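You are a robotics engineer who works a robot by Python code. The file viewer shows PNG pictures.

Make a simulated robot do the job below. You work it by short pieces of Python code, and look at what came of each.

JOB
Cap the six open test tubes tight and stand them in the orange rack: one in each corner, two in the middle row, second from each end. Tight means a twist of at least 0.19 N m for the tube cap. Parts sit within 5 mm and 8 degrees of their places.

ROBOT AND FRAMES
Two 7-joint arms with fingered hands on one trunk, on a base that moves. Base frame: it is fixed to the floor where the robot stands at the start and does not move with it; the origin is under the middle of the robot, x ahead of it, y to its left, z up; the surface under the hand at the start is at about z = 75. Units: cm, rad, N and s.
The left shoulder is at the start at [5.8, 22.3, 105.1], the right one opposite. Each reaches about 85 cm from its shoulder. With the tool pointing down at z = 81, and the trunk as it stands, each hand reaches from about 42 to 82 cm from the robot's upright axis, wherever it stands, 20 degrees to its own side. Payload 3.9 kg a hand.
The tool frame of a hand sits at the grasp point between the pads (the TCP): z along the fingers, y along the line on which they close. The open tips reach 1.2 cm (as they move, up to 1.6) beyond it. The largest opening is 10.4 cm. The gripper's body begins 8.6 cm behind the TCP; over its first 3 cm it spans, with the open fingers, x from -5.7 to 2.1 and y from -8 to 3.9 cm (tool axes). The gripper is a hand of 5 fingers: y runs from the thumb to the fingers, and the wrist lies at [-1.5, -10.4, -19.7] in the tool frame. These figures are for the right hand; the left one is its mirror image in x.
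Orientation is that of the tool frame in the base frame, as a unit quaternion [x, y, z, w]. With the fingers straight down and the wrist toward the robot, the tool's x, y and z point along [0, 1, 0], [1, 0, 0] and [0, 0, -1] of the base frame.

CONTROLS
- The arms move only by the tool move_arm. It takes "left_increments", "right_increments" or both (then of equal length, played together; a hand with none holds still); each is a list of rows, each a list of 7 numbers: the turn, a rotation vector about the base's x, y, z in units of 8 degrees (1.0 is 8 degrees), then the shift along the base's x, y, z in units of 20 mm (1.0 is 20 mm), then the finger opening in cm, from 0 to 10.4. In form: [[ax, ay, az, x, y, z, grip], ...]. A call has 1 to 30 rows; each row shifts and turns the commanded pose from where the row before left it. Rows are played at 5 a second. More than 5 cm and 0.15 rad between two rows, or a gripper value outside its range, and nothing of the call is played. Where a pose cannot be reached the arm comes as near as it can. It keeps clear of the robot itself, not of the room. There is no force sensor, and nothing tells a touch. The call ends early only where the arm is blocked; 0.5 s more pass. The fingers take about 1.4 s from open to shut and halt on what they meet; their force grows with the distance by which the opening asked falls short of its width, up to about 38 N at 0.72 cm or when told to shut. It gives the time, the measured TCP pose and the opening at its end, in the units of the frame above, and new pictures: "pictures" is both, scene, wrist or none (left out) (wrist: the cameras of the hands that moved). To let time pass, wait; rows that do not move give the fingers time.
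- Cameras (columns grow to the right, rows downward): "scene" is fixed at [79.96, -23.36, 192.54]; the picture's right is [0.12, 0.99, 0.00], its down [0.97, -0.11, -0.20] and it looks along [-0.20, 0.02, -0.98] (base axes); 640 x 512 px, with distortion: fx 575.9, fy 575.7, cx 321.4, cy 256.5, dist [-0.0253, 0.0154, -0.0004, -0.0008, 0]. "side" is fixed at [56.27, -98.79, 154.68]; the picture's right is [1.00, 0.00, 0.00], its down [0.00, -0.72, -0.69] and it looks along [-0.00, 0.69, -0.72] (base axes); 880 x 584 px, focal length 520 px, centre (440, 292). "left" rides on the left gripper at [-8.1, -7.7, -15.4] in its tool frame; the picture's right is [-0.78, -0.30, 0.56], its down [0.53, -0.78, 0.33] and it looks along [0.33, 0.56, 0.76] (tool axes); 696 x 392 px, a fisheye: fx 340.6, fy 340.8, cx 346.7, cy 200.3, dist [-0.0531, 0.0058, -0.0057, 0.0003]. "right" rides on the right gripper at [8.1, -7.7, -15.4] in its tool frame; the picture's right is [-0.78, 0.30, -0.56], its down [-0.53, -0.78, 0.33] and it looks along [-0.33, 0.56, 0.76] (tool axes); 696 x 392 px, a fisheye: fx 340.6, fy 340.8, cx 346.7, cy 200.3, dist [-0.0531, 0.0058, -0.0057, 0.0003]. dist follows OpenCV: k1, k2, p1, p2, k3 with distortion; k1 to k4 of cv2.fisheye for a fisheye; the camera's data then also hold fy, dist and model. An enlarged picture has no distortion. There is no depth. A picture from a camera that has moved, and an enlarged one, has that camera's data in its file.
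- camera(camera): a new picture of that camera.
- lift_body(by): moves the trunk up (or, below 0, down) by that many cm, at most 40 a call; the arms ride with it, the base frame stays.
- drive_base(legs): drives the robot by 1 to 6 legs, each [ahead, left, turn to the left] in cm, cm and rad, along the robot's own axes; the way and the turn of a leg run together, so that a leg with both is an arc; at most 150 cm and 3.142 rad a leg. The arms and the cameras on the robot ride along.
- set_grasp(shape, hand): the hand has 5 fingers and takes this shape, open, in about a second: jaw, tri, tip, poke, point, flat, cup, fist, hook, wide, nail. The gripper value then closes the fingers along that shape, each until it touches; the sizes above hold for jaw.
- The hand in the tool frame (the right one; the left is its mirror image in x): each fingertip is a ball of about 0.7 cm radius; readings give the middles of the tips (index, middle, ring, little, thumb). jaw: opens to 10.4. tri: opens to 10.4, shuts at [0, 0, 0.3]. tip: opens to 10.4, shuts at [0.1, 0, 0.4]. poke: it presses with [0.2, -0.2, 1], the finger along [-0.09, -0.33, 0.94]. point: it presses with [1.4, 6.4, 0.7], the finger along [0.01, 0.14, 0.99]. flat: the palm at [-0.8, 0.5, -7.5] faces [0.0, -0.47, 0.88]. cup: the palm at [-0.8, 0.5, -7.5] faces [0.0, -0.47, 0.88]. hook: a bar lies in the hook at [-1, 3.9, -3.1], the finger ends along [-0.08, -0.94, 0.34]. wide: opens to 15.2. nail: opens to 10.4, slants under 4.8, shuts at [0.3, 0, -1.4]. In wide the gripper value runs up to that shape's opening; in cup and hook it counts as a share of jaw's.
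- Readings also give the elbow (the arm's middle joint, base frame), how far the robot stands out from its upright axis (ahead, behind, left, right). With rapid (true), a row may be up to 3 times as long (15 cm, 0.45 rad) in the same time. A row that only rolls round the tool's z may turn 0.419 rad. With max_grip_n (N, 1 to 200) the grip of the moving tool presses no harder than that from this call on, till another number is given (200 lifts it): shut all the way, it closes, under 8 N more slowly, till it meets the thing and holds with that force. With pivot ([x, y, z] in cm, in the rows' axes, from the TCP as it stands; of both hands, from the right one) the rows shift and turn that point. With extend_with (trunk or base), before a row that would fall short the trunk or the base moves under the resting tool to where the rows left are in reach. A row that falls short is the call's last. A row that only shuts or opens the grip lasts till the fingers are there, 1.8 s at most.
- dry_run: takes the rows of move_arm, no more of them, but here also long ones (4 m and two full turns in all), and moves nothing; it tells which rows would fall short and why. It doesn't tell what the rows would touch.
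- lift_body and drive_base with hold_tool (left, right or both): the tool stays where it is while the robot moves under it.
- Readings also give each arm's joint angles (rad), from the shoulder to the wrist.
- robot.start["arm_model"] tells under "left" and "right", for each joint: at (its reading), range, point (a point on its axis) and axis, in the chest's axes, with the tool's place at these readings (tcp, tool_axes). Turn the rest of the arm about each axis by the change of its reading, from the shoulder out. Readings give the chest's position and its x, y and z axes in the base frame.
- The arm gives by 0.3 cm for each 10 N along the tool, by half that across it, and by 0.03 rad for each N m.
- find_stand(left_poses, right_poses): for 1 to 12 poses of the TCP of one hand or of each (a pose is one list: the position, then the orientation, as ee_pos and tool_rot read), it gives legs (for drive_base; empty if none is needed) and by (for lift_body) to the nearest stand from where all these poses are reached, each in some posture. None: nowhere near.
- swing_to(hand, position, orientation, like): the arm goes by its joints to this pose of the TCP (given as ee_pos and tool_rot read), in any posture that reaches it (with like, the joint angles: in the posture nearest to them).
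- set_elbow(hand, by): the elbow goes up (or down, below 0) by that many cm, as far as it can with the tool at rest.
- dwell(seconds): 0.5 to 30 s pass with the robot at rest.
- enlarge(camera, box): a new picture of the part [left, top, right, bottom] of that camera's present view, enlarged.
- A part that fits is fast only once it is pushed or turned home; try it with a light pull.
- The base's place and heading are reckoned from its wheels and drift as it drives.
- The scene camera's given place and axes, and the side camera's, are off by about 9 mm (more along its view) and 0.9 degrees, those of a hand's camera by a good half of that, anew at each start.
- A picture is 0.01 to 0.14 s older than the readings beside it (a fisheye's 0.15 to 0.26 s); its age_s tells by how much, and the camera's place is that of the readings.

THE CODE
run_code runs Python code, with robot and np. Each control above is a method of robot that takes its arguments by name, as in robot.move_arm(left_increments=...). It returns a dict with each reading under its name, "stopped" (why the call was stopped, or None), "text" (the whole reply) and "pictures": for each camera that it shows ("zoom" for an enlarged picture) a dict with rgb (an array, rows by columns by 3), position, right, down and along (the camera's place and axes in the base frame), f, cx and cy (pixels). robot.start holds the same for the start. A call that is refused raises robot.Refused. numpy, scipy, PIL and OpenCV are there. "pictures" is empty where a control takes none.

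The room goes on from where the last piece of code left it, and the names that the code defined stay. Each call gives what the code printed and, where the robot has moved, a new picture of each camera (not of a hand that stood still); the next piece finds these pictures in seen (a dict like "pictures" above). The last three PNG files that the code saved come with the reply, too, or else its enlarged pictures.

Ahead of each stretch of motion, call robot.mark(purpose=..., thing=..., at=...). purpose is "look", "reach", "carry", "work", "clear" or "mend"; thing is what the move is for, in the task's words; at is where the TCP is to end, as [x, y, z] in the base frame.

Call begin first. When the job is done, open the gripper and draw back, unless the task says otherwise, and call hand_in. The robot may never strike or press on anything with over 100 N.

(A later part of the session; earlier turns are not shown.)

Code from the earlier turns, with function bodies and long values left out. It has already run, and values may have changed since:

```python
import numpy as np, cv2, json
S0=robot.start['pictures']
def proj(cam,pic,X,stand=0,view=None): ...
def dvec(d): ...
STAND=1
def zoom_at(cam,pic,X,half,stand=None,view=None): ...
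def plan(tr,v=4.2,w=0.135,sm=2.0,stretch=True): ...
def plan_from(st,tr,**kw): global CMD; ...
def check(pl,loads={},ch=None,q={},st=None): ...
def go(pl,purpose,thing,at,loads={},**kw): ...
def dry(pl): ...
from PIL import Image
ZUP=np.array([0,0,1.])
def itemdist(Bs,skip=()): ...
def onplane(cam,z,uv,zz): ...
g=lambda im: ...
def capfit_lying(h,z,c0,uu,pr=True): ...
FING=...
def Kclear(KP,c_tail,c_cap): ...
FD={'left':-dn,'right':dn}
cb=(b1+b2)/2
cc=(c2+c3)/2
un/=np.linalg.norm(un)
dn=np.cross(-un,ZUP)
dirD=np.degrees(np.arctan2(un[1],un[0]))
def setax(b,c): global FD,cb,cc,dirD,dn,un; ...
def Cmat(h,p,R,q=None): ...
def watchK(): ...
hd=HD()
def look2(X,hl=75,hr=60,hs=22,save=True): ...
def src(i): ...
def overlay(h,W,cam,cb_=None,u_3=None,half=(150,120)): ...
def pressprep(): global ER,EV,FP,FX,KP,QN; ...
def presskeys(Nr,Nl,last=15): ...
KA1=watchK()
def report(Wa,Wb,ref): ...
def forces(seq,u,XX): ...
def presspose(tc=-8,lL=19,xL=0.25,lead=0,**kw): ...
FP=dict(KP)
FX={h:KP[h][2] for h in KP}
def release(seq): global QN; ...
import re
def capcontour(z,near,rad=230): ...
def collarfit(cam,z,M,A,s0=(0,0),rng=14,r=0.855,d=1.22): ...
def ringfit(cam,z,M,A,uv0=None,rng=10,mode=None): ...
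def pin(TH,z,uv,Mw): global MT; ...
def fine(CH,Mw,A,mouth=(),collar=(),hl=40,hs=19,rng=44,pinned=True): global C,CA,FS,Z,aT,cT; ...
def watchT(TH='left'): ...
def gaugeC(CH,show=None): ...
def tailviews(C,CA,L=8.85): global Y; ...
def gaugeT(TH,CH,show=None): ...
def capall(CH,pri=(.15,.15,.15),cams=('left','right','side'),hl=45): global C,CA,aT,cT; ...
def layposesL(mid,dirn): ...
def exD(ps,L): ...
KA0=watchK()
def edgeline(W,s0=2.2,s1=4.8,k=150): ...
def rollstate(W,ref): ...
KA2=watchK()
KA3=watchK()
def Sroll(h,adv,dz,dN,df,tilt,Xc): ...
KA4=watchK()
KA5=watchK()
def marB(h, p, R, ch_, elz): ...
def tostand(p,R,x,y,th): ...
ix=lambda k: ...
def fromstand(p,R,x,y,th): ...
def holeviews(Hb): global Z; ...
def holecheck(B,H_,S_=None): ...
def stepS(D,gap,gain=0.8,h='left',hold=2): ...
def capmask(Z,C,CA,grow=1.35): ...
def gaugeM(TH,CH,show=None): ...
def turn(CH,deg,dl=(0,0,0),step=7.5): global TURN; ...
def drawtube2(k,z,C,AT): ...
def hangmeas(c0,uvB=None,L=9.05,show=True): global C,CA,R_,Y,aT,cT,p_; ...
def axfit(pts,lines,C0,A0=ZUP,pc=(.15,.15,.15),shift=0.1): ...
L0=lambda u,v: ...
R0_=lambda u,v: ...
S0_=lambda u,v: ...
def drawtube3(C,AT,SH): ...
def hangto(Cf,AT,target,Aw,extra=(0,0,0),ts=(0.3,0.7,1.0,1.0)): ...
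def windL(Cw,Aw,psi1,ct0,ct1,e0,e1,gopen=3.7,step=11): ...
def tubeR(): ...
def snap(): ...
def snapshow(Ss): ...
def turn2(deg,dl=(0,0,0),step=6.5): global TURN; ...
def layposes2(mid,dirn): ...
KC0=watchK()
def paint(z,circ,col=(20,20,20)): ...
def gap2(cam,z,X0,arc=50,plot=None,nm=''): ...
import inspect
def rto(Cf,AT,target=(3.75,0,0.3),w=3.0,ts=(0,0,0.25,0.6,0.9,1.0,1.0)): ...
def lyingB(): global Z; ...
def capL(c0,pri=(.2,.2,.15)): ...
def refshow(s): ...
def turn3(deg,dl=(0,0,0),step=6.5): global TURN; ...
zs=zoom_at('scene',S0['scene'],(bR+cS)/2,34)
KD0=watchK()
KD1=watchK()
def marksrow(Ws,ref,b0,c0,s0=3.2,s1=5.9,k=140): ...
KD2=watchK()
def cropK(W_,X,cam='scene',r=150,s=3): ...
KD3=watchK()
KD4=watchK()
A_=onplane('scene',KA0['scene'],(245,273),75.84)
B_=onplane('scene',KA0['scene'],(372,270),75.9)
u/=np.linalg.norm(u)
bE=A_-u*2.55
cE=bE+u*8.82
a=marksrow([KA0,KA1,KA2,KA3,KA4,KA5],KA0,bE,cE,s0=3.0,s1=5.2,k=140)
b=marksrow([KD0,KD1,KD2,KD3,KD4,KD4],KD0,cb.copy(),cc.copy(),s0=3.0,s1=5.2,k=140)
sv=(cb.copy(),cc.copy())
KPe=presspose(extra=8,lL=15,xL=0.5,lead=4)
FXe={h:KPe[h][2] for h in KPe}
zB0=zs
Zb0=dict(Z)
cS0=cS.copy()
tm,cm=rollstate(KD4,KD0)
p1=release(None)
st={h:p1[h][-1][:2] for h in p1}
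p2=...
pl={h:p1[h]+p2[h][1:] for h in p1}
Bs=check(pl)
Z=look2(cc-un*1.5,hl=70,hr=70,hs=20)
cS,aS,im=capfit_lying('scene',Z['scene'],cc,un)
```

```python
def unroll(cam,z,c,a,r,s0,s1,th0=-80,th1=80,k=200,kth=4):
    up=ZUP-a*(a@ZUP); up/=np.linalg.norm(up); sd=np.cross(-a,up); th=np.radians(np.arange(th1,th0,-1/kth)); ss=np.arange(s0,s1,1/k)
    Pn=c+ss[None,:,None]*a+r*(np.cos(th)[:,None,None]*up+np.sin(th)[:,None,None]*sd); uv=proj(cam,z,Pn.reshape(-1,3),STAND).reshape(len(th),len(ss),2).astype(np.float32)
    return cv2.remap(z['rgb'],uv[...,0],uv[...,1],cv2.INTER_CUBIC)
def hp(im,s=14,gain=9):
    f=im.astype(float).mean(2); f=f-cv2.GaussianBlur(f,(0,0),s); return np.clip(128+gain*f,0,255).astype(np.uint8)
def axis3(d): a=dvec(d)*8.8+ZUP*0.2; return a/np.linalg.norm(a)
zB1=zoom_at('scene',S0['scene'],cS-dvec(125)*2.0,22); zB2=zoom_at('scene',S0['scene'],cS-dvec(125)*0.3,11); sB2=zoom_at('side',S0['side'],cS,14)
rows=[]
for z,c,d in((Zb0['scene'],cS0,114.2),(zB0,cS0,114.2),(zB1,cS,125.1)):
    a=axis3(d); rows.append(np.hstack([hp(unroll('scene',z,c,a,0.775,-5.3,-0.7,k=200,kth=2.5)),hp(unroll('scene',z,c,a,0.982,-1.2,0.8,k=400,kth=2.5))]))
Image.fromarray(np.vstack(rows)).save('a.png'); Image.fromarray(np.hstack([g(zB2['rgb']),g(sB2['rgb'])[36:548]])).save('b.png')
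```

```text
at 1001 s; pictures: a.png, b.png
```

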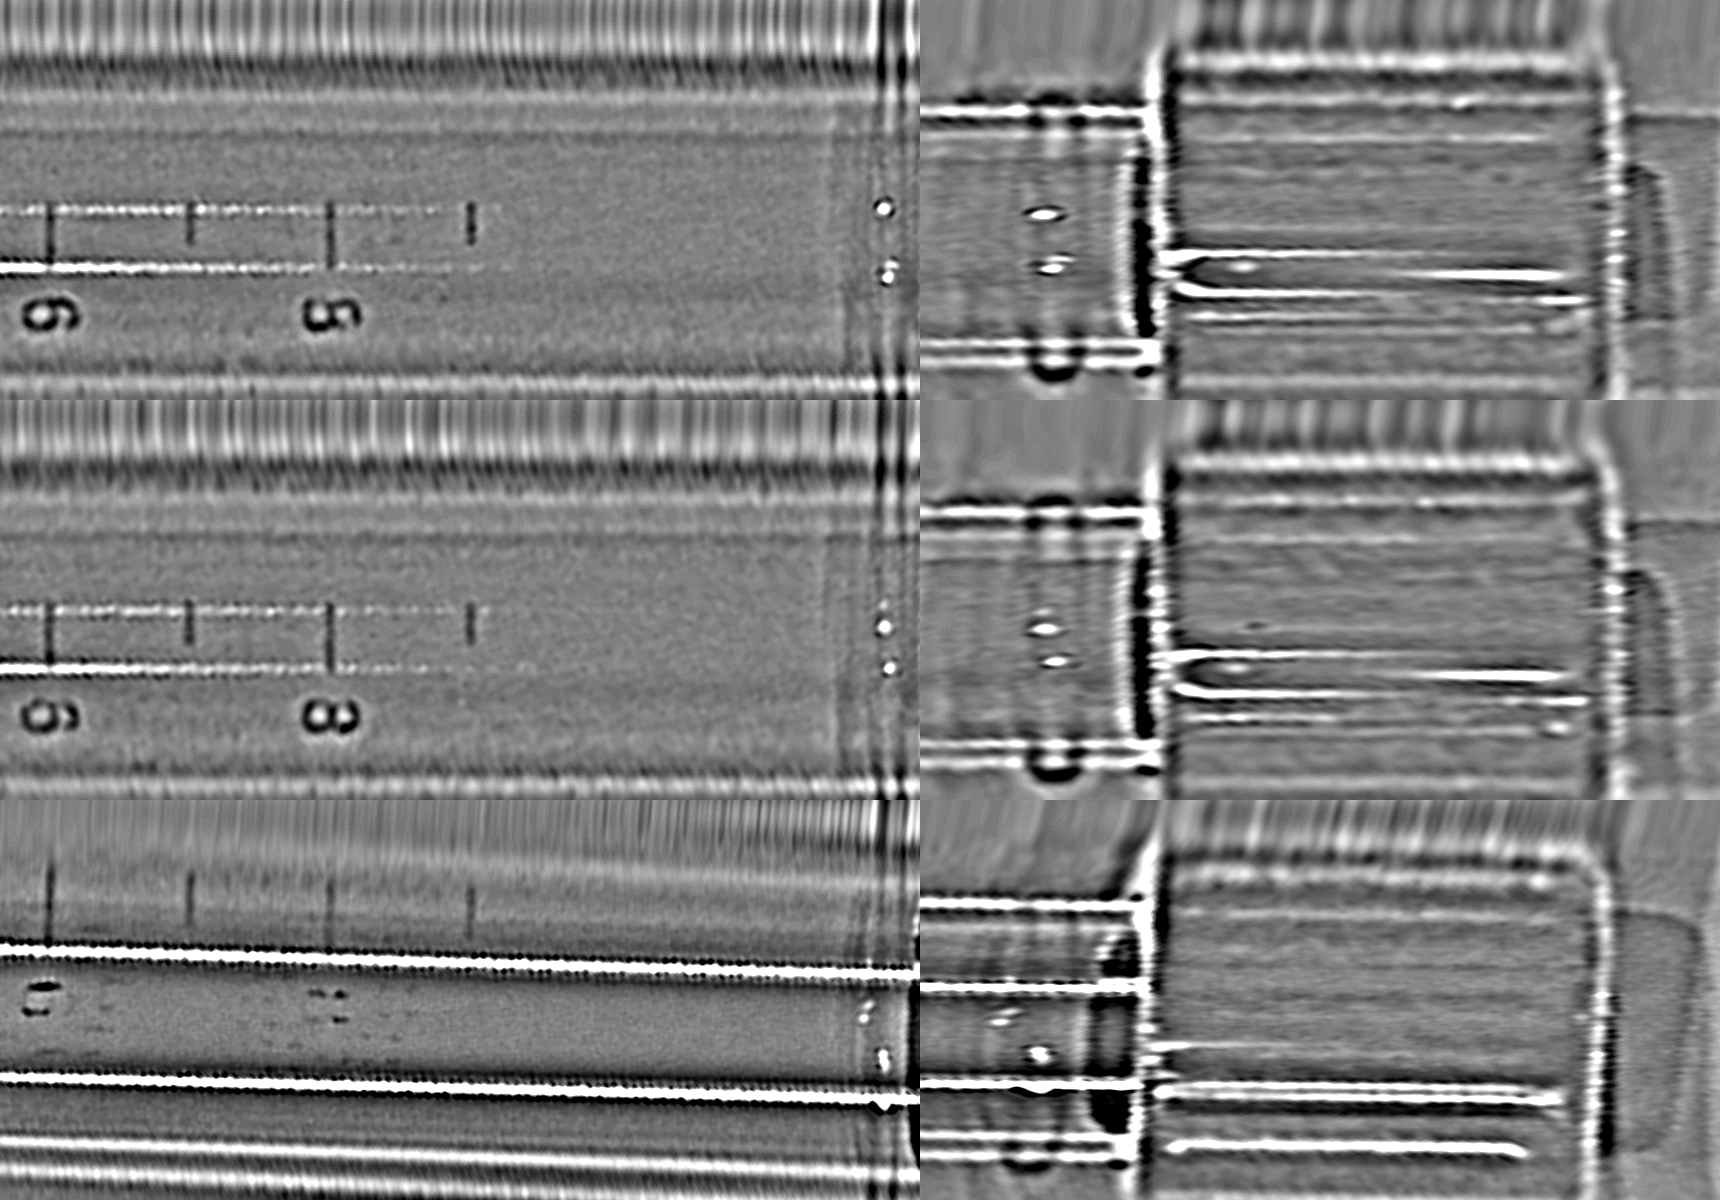

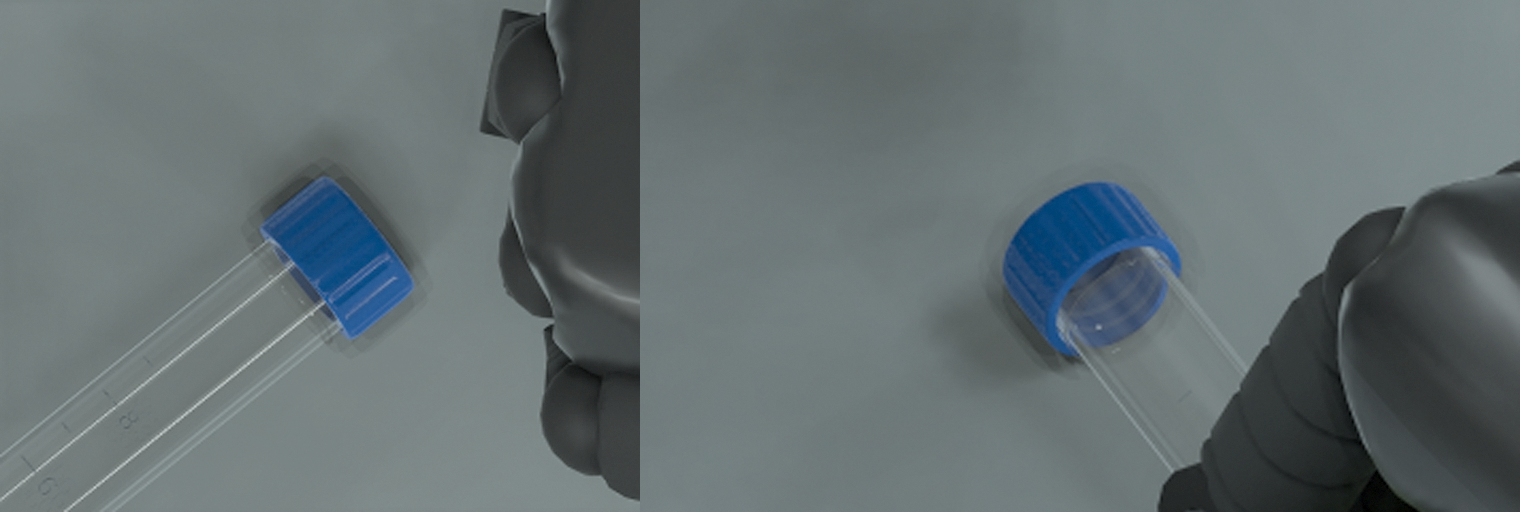

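```python
from scipy.ndimage import gaussian_filter1d as gf1
def bestdir(z,c,d0):
    sc=[]; ds=np.arange(d0-3,d0+3,0.05)
    for d in ds:
        u=dvec(d); n=np.cross(ZUP,u); ss=np.arange(-5.5,-1.2,0.04); ys=np.arange(-1.1,1.1,0.01); a=axis3(d)
        Pn=c+ss[None,:,None]*a+ys[:,None,None]*n; uv=proj('scene',z,Pn.reshape(-1,3),STAND).reshape(len(ys),len(ss),2).astype(np.float32); f=cv2.remap(z['rgb'],uv[...,0],uv[...,1],cv2.INTER_CUBIC).astype(float).mean(2).mean(1); sc.append(np.sum(np.diff(f)**2))
    return ds[np.argmax(gf1(sc,3))]
def topgauge(z,c,d0,show=None):
    d=bestdir(z,c,d0); a=axis3(d); k=400
    U=unroll('scene',z,c,a,0.775,-5.4,-2.6,k=k,kth=1).astype(float).mean(2); H=U-gf1(U,24,axis=1); ss=np.arange(-5.4,-2.6,1/k)[:U.shape[1]]
    # ticks are 0.70 apart: find the rows and the offset where the comb is darkest
    best=None
    for r0 in range(5,130):
        pr=gf1(H[r0:r0+14].mean(0),3)
        for o in np.arange(-0.08,0.08,0.001):
            v=sum(np.interp(t+o,ss,pr) for t in(-5.05,-4.35,-3.65,-2.95))
            if best is None or v<best[0]: best=(v,r0,o)
    pr=gf1(H[best[1]:best[1]+14].mean(0),3); tk=[]
    for t in(-5.05,-4.35,-3.65,-2.95):
        m=np.abs(ss-t-best[2])<0.035; w=np.maximum(-pr[m],0)**2; tk.append((ss[m]*w).sum()/w.sum())
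    V=unroll('scene',z,c,a,0.965,-1.0,1.0,-25,45,k=k,kth=1).astype(float); s2=np.arange(-1,1,1/k)[:V.shape[1]]; bl=np.median(V[...,2]-V[...,0],0); hi=np.median(bl[np.abs(s2)<0.35]); lo=np.median(bl[s2>0.75])
    m=s2>0.3; top=np.interp(0.5,np.maximum.accumulate((hi-bl[m])/(hi-lo)),s2[m])
    print('dir %.2f ticks'%d,np.round(tk,3),'theta',80-best[1]-7,'cap top %.3f'%top,'-> top minus ticks %.4f'%(top-np.mean(tk)))
    if show is not None: show.append(np.hstack([hp(unroll('scene',z,c,a,0.775,-5.3,-0.7,k=200,kth=2.5)),hp(unroll('scene',z,c,a,0.982,-1.2,0.8,k=400,kth=2.5))]))
    return top-np.mean(tk)
sh=[]
topgauge(Zb0['scene'],cS0,114.2,sh); topgauge(zB0,cS0,114.2); topgauge(zB1,cS,125,sh); topgauge(Z['scene'],cS,125)
zB3=zoom_at('scene',S0['scene'],cS-dvec(125)*2.2,33); topgauge(zB3,cS,125,sh); Image.fromarray(np.vstack(sh)).save('a.png')
```

```text
dir 114.15 ticks [-5.05 -4.35 -3.65 -2.95] theta -9 cap top 0.532 -> top minus ticks 4.5317
dir 114.15 ticks [-5.06 -4.35 -3.65 -2.95] theta -10 cap top 0.531 -> top minus ticks 4.5337
dir 123.60 ticks [-5.07 -4.37 -3.67 -2.96] theta 28 cap top 0.501 -> top minus ticks 4.5184
dir 123.55 ticks [-5.07 -4.37 -3.66 -2.96] theta 27 cap top 0.504 -> top minus ticks 4.5187
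dir 123.55 ticks [-5.06 -4.36 -3.66 -2.96] theta 28 cap top 0.504 -> top minus ticks 4.5136
at 1001 s; pictures: a.png
```

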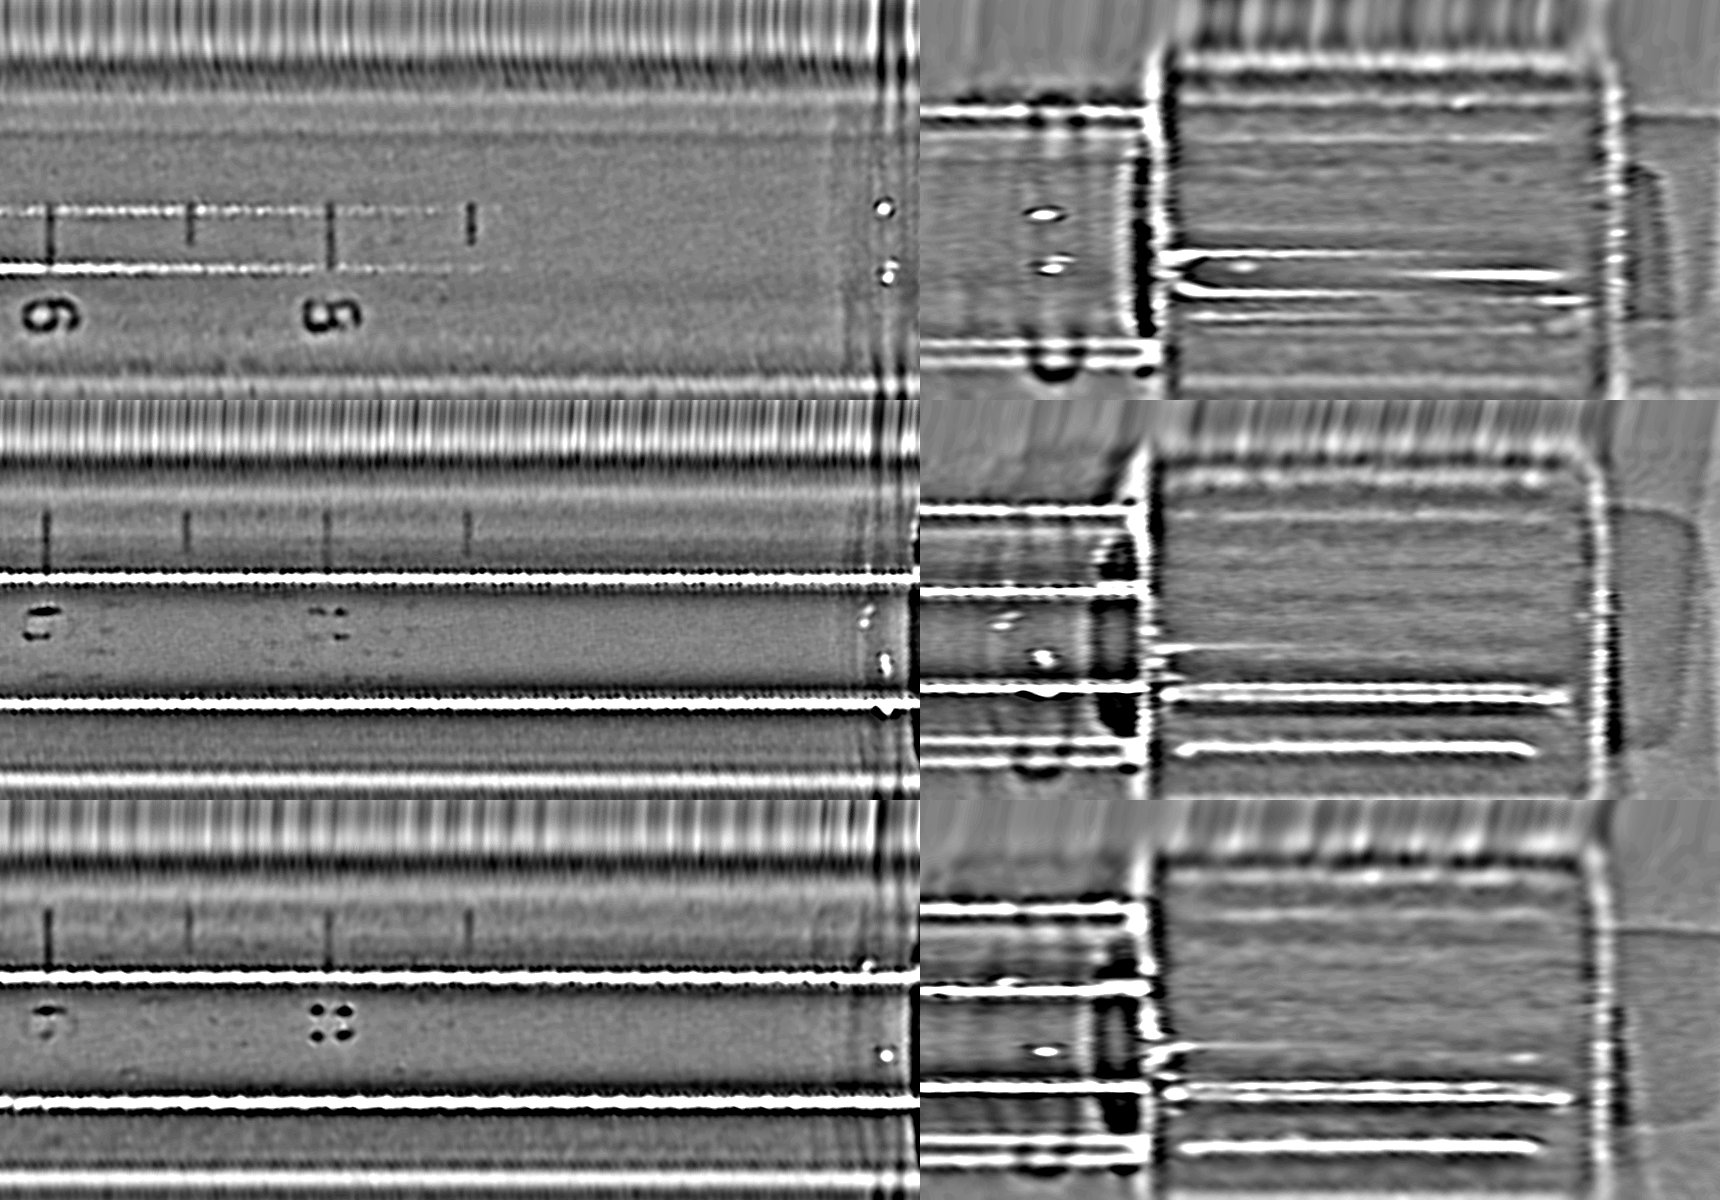

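```python
n=0
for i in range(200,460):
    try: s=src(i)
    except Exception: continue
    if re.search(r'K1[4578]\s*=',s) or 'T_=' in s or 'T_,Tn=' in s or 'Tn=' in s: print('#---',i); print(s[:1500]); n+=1
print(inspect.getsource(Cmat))
```

```text
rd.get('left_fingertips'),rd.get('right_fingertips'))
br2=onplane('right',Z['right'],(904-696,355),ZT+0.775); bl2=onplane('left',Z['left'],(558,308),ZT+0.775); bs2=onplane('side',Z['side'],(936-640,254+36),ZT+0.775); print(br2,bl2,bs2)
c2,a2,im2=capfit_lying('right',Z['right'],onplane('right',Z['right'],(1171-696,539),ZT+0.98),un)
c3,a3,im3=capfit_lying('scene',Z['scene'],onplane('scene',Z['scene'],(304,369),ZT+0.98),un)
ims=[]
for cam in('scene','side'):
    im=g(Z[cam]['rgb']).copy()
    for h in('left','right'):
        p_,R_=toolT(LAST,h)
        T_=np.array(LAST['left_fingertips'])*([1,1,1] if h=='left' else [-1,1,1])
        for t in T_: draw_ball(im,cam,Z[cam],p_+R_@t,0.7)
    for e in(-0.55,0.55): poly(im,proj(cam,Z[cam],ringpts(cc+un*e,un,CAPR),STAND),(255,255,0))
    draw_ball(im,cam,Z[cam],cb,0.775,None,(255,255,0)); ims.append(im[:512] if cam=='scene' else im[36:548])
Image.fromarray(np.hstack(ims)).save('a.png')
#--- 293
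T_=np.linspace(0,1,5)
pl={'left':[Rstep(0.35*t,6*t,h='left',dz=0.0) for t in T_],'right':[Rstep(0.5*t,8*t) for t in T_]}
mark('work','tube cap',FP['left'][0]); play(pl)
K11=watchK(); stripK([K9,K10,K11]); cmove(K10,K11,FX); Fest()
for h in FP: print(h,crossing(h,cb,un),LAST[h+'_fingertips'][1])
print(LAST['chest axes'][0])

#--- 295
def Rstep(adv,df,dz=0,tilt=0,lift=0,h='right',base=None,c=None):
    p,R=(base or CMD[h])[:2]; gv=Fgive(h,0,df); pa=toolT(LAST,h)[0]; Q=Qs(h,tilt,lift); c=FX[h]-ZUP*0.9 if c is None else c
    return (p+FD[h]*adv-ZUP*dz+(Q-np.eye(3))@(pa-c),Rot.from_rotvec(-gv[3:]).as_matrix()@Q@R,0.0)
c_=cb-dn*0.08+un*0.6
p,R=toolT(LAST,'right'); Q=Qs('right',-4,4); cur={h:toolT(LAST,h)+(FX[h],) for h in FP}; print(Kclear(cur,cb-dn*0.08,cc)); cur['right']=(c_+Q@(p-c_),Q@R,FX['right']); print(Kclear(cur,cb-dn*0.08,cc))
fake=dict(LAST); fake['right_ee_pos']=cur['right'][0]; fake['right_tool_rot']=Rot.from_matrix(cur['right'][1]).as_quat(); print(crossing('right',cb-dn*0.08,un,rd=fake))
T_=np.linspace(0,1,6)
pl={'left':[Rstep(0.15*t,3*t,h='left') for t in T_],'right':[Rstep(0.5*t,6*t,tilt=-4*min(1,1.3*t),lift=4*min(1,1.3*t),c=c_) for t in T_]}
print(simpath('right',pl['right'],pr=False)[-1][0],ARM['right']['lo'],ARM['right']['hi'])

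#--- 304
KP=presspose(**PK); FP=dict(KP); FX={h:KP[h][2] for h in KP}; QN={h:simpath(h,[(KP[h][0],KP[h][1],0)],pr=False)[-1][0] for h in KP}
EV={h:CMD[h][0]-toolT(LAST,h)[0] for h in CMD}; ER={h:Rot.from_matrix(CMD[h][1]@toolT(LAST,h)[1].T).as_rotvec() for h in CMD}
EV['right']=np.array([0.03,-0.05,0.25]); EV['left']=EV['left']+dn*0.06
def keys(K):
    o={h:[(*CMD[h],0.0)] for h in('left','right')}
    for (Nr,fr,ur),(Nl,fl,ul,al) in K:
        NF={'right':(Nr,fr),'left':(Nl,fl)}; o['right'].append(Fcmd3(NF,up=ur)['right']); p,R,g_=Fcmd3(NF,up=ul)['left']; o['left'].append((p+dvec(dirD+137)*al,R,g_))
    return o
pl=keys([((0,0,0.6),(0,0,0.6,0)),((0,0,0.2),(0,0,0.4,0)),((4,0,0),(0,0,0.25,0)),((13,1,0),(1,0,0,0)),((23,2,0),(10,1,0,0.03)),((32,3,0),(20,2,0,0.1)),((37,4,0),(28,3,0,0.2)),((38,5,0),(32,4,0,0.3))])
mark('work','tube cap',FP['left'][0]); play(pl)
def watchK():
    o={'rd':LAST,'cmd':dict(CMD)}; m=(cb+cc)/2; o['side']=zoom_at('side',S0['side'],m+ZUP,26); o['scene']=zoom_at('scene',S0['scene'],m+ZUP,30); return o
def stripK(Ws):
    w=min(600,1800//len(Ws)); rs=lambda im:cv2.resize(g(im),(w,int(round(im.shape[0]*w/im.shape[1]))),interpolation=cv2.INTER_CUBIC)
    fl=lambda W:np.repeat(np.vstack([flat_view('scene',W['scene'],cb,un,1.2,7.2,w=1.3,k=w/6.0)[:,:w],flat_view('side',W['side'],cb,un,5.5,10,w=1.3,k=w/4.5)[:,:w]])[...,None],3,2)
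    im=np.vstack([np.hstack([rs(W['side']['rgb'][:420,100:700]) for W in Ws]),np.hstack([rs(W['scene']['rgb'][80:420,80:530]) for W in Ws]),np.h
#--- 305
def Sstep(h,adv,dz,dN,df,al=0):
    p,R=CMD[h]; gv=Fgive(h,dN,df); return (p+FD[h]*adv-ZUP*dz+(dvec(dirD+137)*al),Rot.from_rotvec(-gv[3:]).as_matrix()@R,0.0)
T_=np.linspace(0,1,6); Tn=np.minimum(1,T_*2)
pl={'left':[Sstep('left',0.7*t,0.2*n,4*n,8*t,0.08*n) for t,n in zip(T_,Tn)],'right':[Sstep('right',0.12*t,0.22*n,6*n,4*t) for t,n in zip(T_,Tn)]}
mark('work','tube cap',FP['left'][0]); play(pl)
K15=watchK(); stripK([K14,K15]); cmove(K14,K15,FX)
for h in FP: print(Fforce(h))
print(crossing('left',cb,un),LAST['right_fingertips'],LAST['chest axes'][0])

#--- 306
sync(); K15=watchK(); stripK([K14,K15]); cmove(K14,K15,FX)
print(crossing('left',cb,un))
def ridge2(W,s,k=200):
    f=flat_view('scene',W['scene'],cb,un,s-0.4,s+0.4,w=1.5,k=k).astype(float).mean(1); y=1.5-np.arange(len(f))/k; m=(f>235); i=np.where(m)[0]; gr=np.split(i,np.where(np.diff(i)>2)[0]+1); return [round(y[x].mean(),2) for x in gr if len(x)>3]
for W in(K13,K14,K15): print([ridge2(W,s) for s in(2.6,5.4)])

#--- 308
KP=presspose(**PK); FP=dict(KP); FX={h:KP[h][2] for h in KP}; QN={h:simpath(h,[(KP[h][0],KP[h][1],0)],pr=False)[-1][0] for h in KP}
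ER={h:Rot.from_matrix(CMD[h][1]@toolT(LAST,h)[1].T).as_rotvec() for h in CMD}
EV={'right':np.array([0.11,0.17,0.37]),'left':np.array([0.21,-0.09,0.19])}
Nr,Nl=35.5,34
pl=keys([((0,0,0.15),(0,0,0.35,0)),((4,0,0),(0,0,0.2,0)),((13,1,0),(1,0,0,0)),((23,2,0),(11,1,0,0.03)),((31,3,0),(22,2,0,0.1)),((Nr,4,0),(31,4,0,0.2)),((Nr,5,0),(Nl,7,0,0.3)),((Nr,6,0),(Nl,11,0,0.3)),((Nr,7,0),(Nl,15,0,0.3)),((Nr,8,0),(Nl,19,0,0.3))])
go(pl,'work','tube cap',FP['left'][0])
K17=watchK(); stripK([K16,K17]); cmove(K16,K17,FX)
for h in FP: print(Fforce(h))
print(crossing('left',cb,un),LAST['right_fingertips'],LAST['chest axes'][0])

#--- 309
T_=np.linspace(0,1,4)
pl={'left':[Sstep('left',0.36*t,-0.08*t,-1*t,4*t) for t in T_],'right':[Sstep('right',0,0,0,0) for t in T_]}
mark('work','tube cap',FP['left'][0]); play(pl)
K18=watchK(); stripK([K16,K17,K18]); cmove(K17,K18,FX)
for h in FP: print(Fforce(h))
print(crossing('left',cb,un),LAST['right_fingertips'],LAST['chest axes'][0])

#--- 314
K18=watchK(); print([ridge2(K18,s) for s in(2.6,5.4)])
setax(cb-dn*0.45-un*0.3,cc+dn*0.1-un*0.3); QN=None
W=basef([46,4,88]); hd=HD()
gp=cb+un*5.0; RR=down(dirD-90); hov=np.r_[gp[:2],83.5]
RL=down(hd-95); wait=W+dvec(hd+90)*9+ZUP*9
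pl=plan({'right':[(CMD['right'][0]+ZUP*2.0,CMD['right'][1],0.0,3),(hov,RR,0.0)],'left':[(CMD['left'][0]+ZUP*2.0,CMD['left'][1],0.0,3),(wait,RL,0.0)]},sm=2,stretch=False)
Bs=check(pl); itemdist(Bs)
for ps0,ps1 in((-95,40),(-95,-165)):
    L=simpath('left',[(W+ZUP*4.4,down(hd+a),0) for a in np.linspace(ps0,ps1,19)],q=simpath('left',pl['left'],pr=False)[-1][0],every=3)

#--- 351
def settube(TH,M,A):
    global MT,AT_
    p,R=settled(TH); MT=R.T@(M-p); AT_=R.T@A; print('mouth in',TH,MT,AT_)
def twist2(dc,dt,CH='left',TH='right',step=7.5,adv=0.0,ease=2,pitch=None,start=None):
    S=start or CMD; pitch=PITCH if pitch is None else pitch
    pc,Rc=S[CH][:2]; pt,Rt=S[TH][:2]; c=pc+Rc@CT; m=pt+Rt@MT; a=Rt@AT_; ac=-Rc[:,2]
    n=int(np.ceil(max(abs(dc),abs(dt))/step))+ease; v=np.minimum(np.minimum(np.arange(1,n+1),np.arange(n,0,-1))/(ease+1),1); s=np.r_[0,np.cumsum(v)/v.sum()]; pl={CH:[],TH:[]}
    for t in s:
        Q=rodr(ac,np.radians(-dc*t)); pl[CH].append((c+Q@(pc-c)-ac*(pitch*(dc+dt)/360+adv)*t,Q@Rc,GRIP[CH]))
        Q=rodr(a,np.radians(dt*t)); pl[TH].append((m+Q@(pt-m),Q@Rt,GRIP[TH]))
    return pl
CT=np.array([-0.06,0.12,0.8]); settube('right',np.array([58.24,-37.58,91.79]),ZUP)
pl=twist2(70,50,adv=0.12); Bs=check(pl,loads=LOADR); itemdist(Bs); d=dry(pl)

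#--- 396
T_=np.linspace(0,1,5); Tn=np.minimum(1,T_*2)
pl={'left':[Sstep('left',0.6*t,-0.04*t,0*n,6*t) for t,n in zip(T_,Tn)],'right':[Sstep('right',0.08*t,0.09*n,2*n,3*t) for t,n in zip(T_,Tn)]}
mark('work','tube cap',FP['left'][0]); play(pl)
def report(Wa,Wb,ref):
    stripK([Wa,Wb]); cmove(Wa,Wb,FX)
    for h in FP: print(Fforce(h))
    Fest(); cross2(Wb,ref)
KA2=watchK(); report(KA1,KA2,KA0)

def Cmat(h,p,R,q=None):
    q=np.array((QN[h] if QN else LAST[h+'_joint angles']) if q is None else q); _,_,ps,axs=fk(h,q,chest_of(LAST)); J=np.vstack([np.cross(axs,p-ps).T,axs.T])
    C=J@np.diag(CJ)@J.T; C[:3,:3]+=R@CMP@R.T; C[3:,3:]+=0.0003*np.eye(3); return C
at 1001 s; pictures: none, as the robot has not moved
```

```python
setax(np.array([52.79,-36.68,75.8]),np.array([47.85,-29.34,76])); PK=dict(extra=8,lL=15,xL=0.5,lead=3,tc=-6); KP=presspose(**PK); print(Kclear(KP,cb,cc))
sh_=un*0.12+dn*0.10
pl=plan({'left':[(KP['left'][0]+sh_+ZUP*2.2+un*1.0,KP['left'][1],0.0,4),(KP['left'][0]+sh_+ZUP*0.9,KP['left'][1],0.0,2)],'right':[(KP['right'][0]+ZUP*1.1,KP['right'][1],0.0,6)]},sm=1.5); Bs=check(pl); itemdist(Bs); d_=dry(pl)
st={h:(KP[h][0],KP[h][1]) for h in KP}; Bs=check({h:pl[h]+[(KP[h][0]-ZUP*2+(dn*3 if h=='left' else 0),KP[h][1],0.0)] for h in KP})
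```

```text
tail [ 52.79 -36.68] cap [ 47.85 -29.34] len 8.85 dir 123.9

  right table 0.90(43) i 1.68/6.72 m 0.19/5.88 r 0.20/6.33 l 1.43/7.55 th 2.55/7.21
  left table 1.22(43) i 1.36/1.03 m 0.44/0.23 r 0.67/0.96 l 2.01/2.33 th 1.59/1.29
  gap 4.06 (23,13)
left: arm-table 8.3 hand-table 2.1 rack 7.8(row 8) joint margin 0.51(j5) maxdq 0.04 ikerr 0.000 end q [ 1.15  0.6  -1.78  1.72  2.36 -0.46 -1.13] elbow [ 49.  14. 100.]
right: arm-table 8.4 hand-table 2.0 rack 33.0(row 8) joint margin 0.26(j6) maxdq 0.02 ikerr 0.000 end q [ 1.13  0.42 -1.48  0.99  2.18 -1.75 -1.66] elbow [ 40. -58.  99.]
left-right clearance [8.1 7.9 7.2 6.5 5.9 5.2 4.7 4.3 4.1]
left to loose parts 38.5 (row 0)
right to loose parts 56.5 (row 8)
rows 8 | every row is in reach
left: arm-table 5.4 hand-table -0.8 rack 7.3(row 9) joint margin 0.51(j5) maxdq 0.07 ikerr 0.000 end q [ 1.08  0.54 -1.8   1.69  2.33 -0.4  -1.15] elbow [49. 13. 98.]
right: arm-table 5.3 hand-table -1.1 rack 33.0(row 9) joint margin 0.26(j6) maxdq 0.12 ikerr 0.000 end q [ 1.09  0.37 -1.5   0.87  2.16 -1.75 -1.74] elbow [ 40. -56.  98.]
left-right clearance [8.1 7.9 7.2 6.5 5.9 5.2 4.7 4.3 4.1 3.6]
at 1001 s; pictures: scene, side
```

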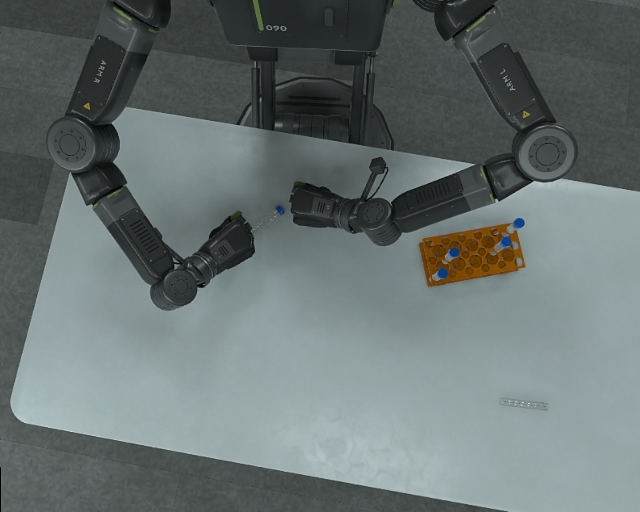

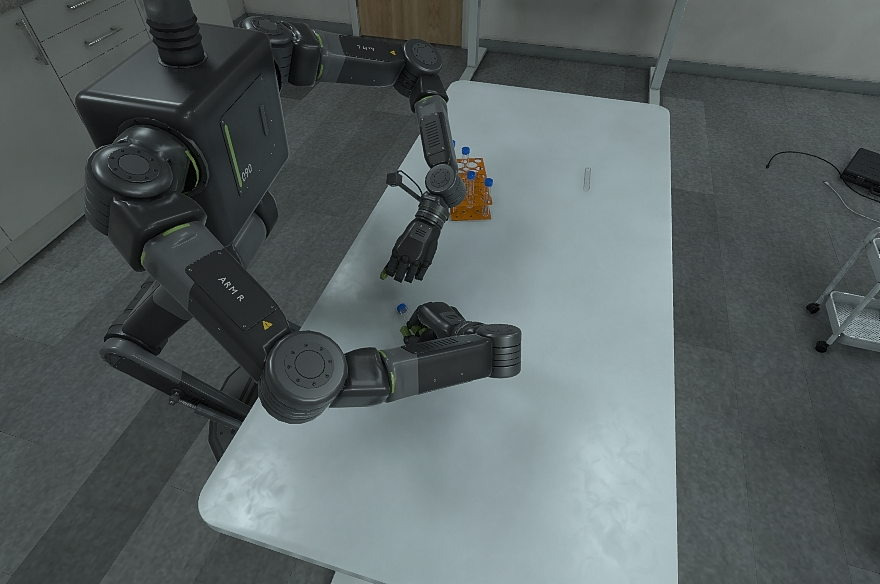

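```python
go(pl,'reach','tube cap',KP['left'][0]+ZUP*0.9)
KE0=watchK(); pressprep(); KP['left']=(KP['left'][0]+sh_,KP['left'][1],KP['left'][2]+sh_); FP['left']=KP['left']; FX['left']=KP['left'][2]
Image.fromarray(np.vstack([np.hstack([overlay('right',W_,cam) for W_ in(KC0,KD0,KE0)]) for cam in('scene',)]+[np.hstack([overlay('left',W_,cam) for W_ in(KC0,KD0,KE0)]) for cam in('scene','side')])).save('a.png')
```

```text
rows 8 | every row is in reach
left t=1002.6 pos [ 46.06 -28.9   75.69] err [ 0.08 -0.02  0.27] rot err [-0. -0. -0.] grip 9.54
right t=1002.6 pos [ 50.06 -38.22  74.95] err [-0.17  0.06 -0.26] rot err [0.01 0.01 0.  ] grip 0.00
{'left': array([-0.05, -0.06, -0.27]), 'right': array([ 0.19, -0.09,  0.19])} {'left': array([0.  , 0.01, 0.  ]), 'right': array([-0.01, -0.01, -0.  ])}
at 1003 s; pictures: scene, right, left, side, a.png
```

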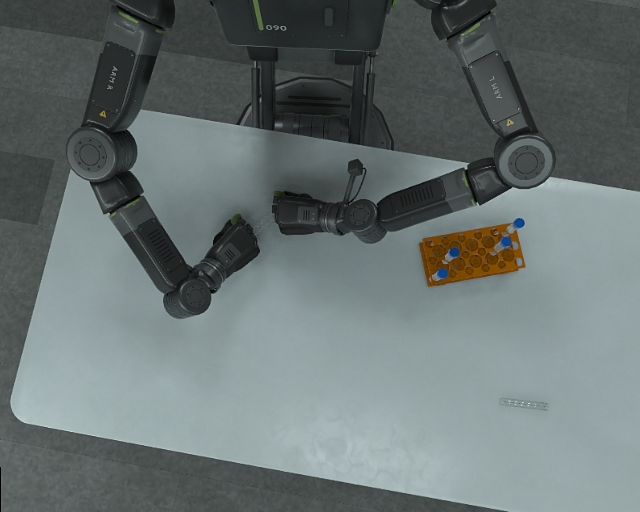

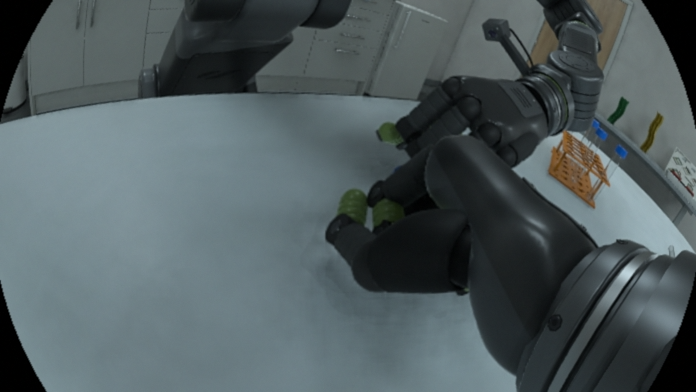

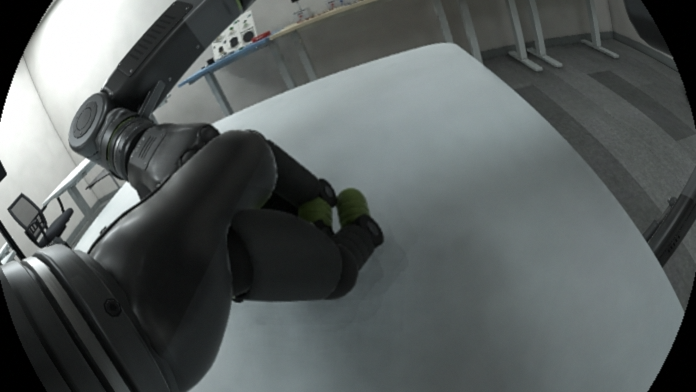

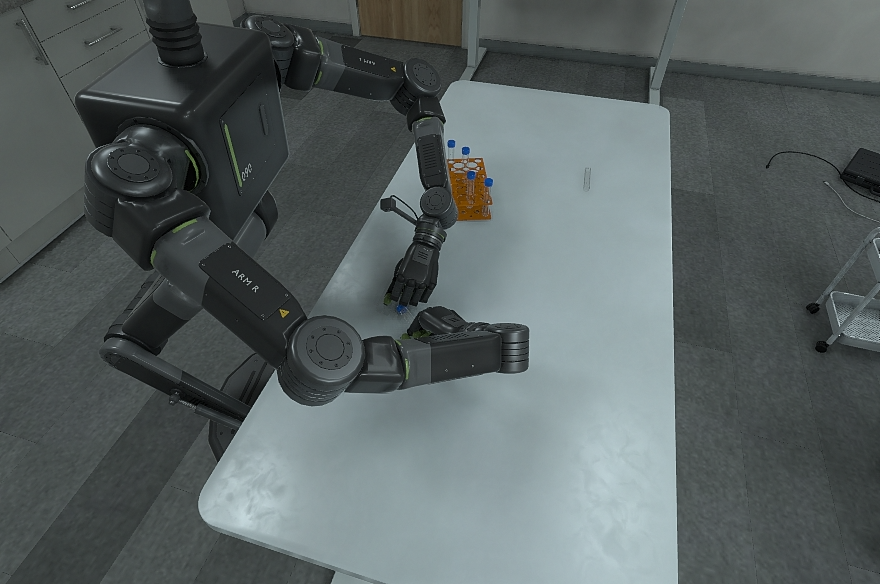

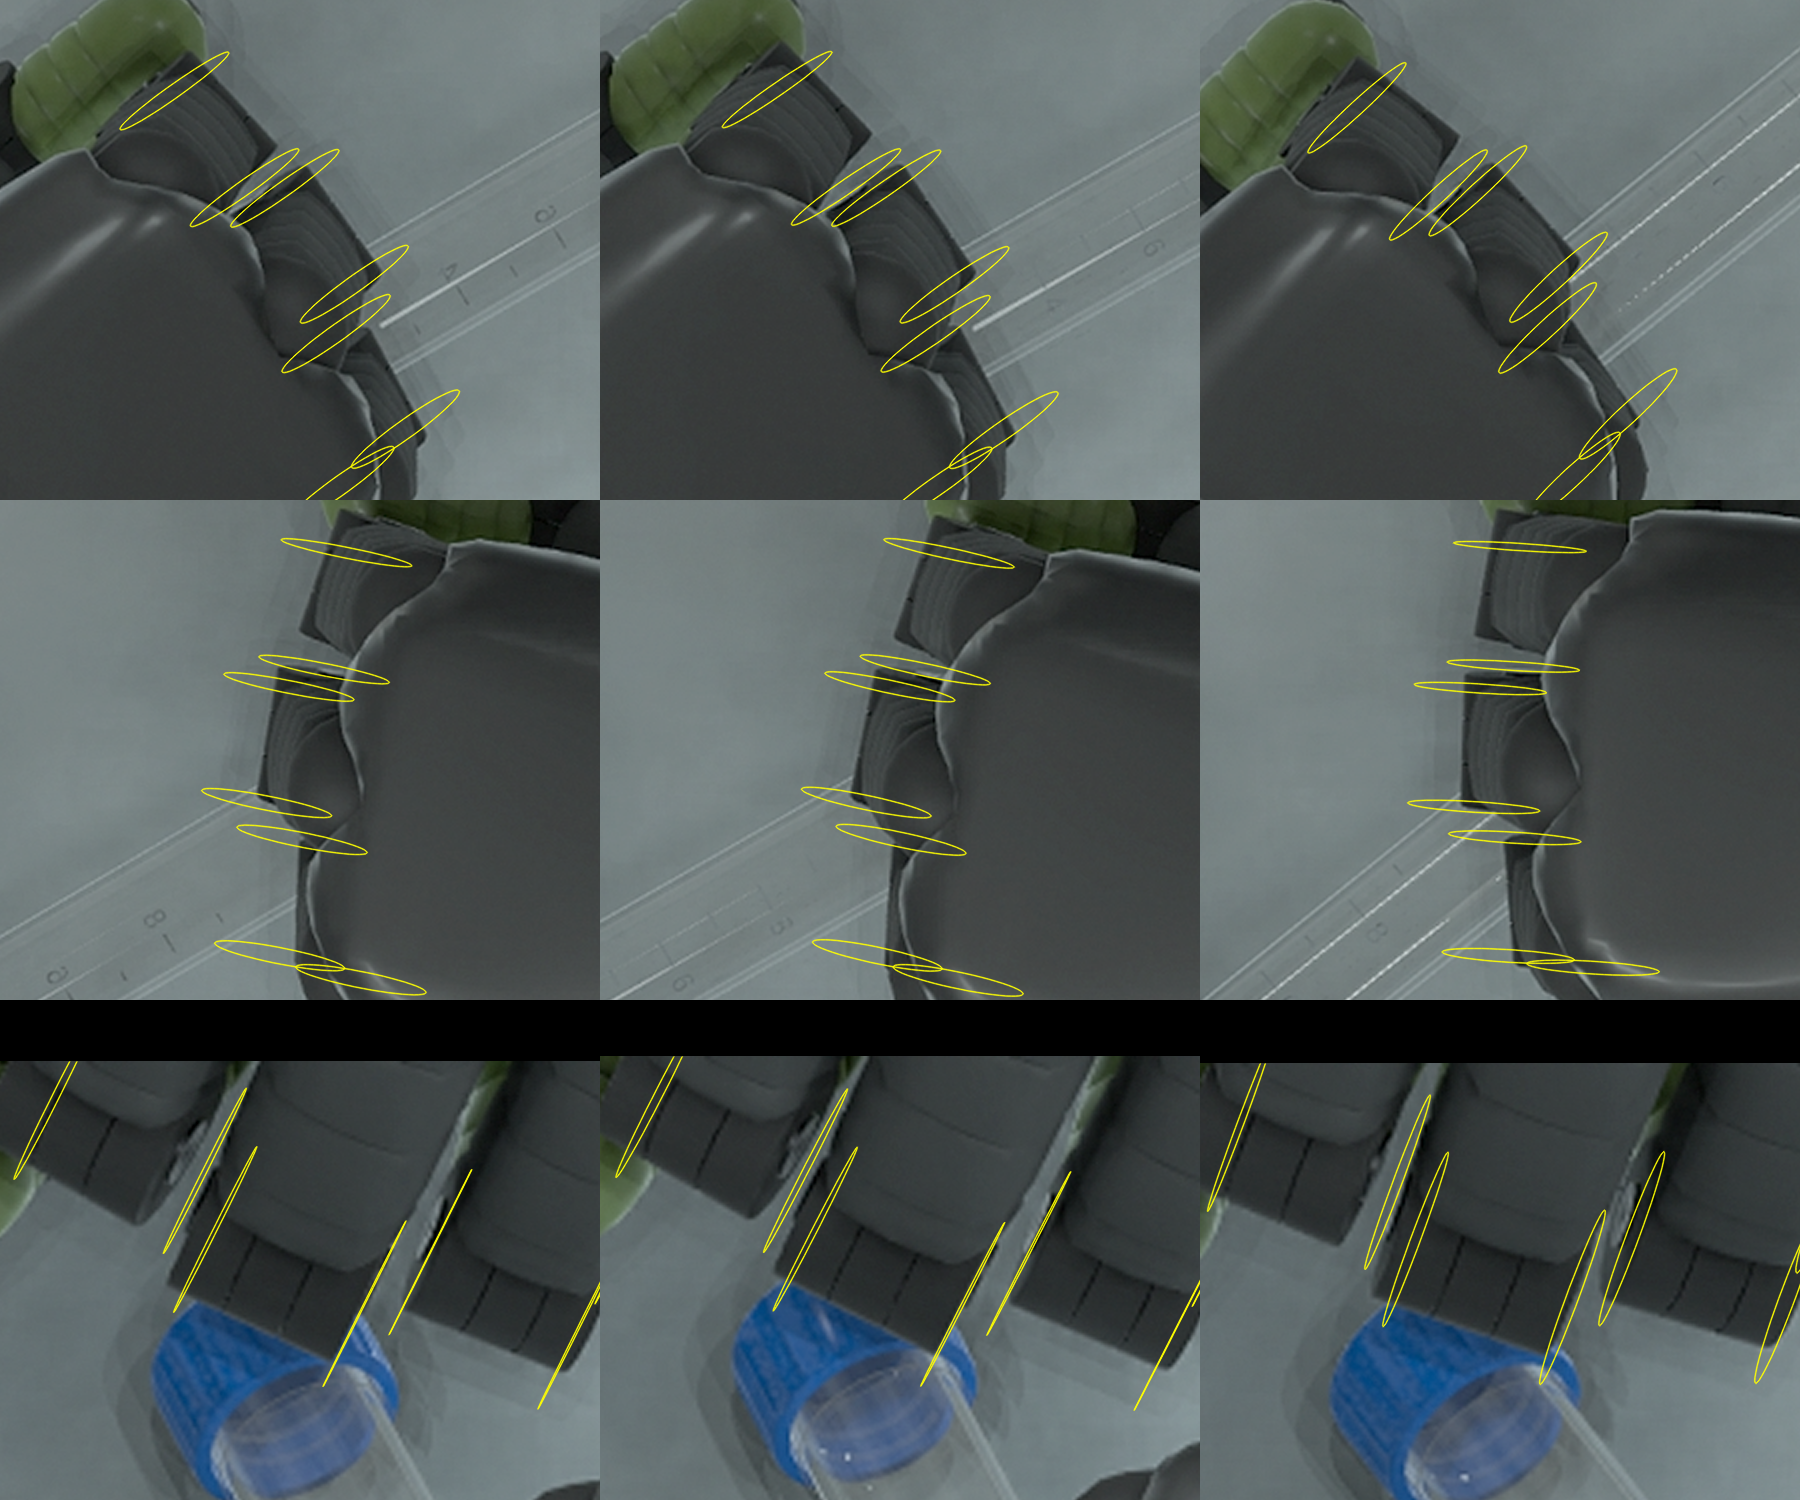

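```python
FD['left']=dvec(dirD+90+2); pl=presskeys(36,35)
go(pl,'work','tube cap',FP['left'][0])
KE1=watchK(); report(KE0,KE1,KE0); forces([KE0,KE1],un,FX)
```

```text
rows 10 | every row is in reach
left t=1005.1 pos [ 45.61 -29.46  74.53] err [ 0.63 -0.18  2.09] rot err [-0.02 -0.03  0.01] grip 9.54
right t=1005.1 pos [ 50.1  -38.31  74.19] err [-0.19  0.12  1.58] rot err [ 0.04 -0.03  0.01] grip 0.00
right tcp [ 0.09 -0.24 -0.88] corr [ 0.05 -0.15 -0.12] contact fwd -0.06 ax -0.25 up -0.86 | d(err) [ 0.03 -0.09  1.72] along FD -0.02
left tcp [-0.48 -0.53 -1.14] corr [-0.03  0.03  0.02] contact fwd 0.73 ax -0.19 up -1.14 | d(err) [ 0.52 -0.13  1.85] along FD -0.34
right N 43 push 15 axial 3 | give [-0.    0.03  1.77] [ 37. -33.   6.] resid [ 0.5 -0.3 -0.4  0.3 -0.3  0.7] | real-plan [-0.13 -0.03  0.08] [ 4. -3.  2.]
left N 39 push 5 axial 1 | give [ 0.58 -0.23  1.83] [-20. -30.   9.] resid [ 0.2  0.4  0.   0.2 -0.1 -0.6] | real-plan [-0.37 -0.58  0.01] [ 6. -7. -9.]
tail N 40 push 10.1 ax 1 | cap N 36 push 7.5 ax -2 | twist 0.149 chi2 1.0
tail moved 0.07 cap moved 0.24 (14 deg)
along tube 8.43 along link -0.03 dist 1.95 slope -6.5
right give along push 0.02 axial -0.09 up 1.72 -> N 42.5 push 15.9 ax 1.5 | per N [-0.01  0.04] per push [ 0.04 -0.01] resid [ 0.2 -0.1 -0.2  0.7  0.2  0.7]
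left give along push 0.36 axial -0.40 up 1.85 -> N 39.6 push 5.0 ax 3.7 | per N [0.   0.05] per push [0.05 0.  ] resid [ 0.1  0.  -0.1 -0.4 -0.5 -0.5]
at 1005 s; pictures: scene, right, left, side, a.png, b.png
```

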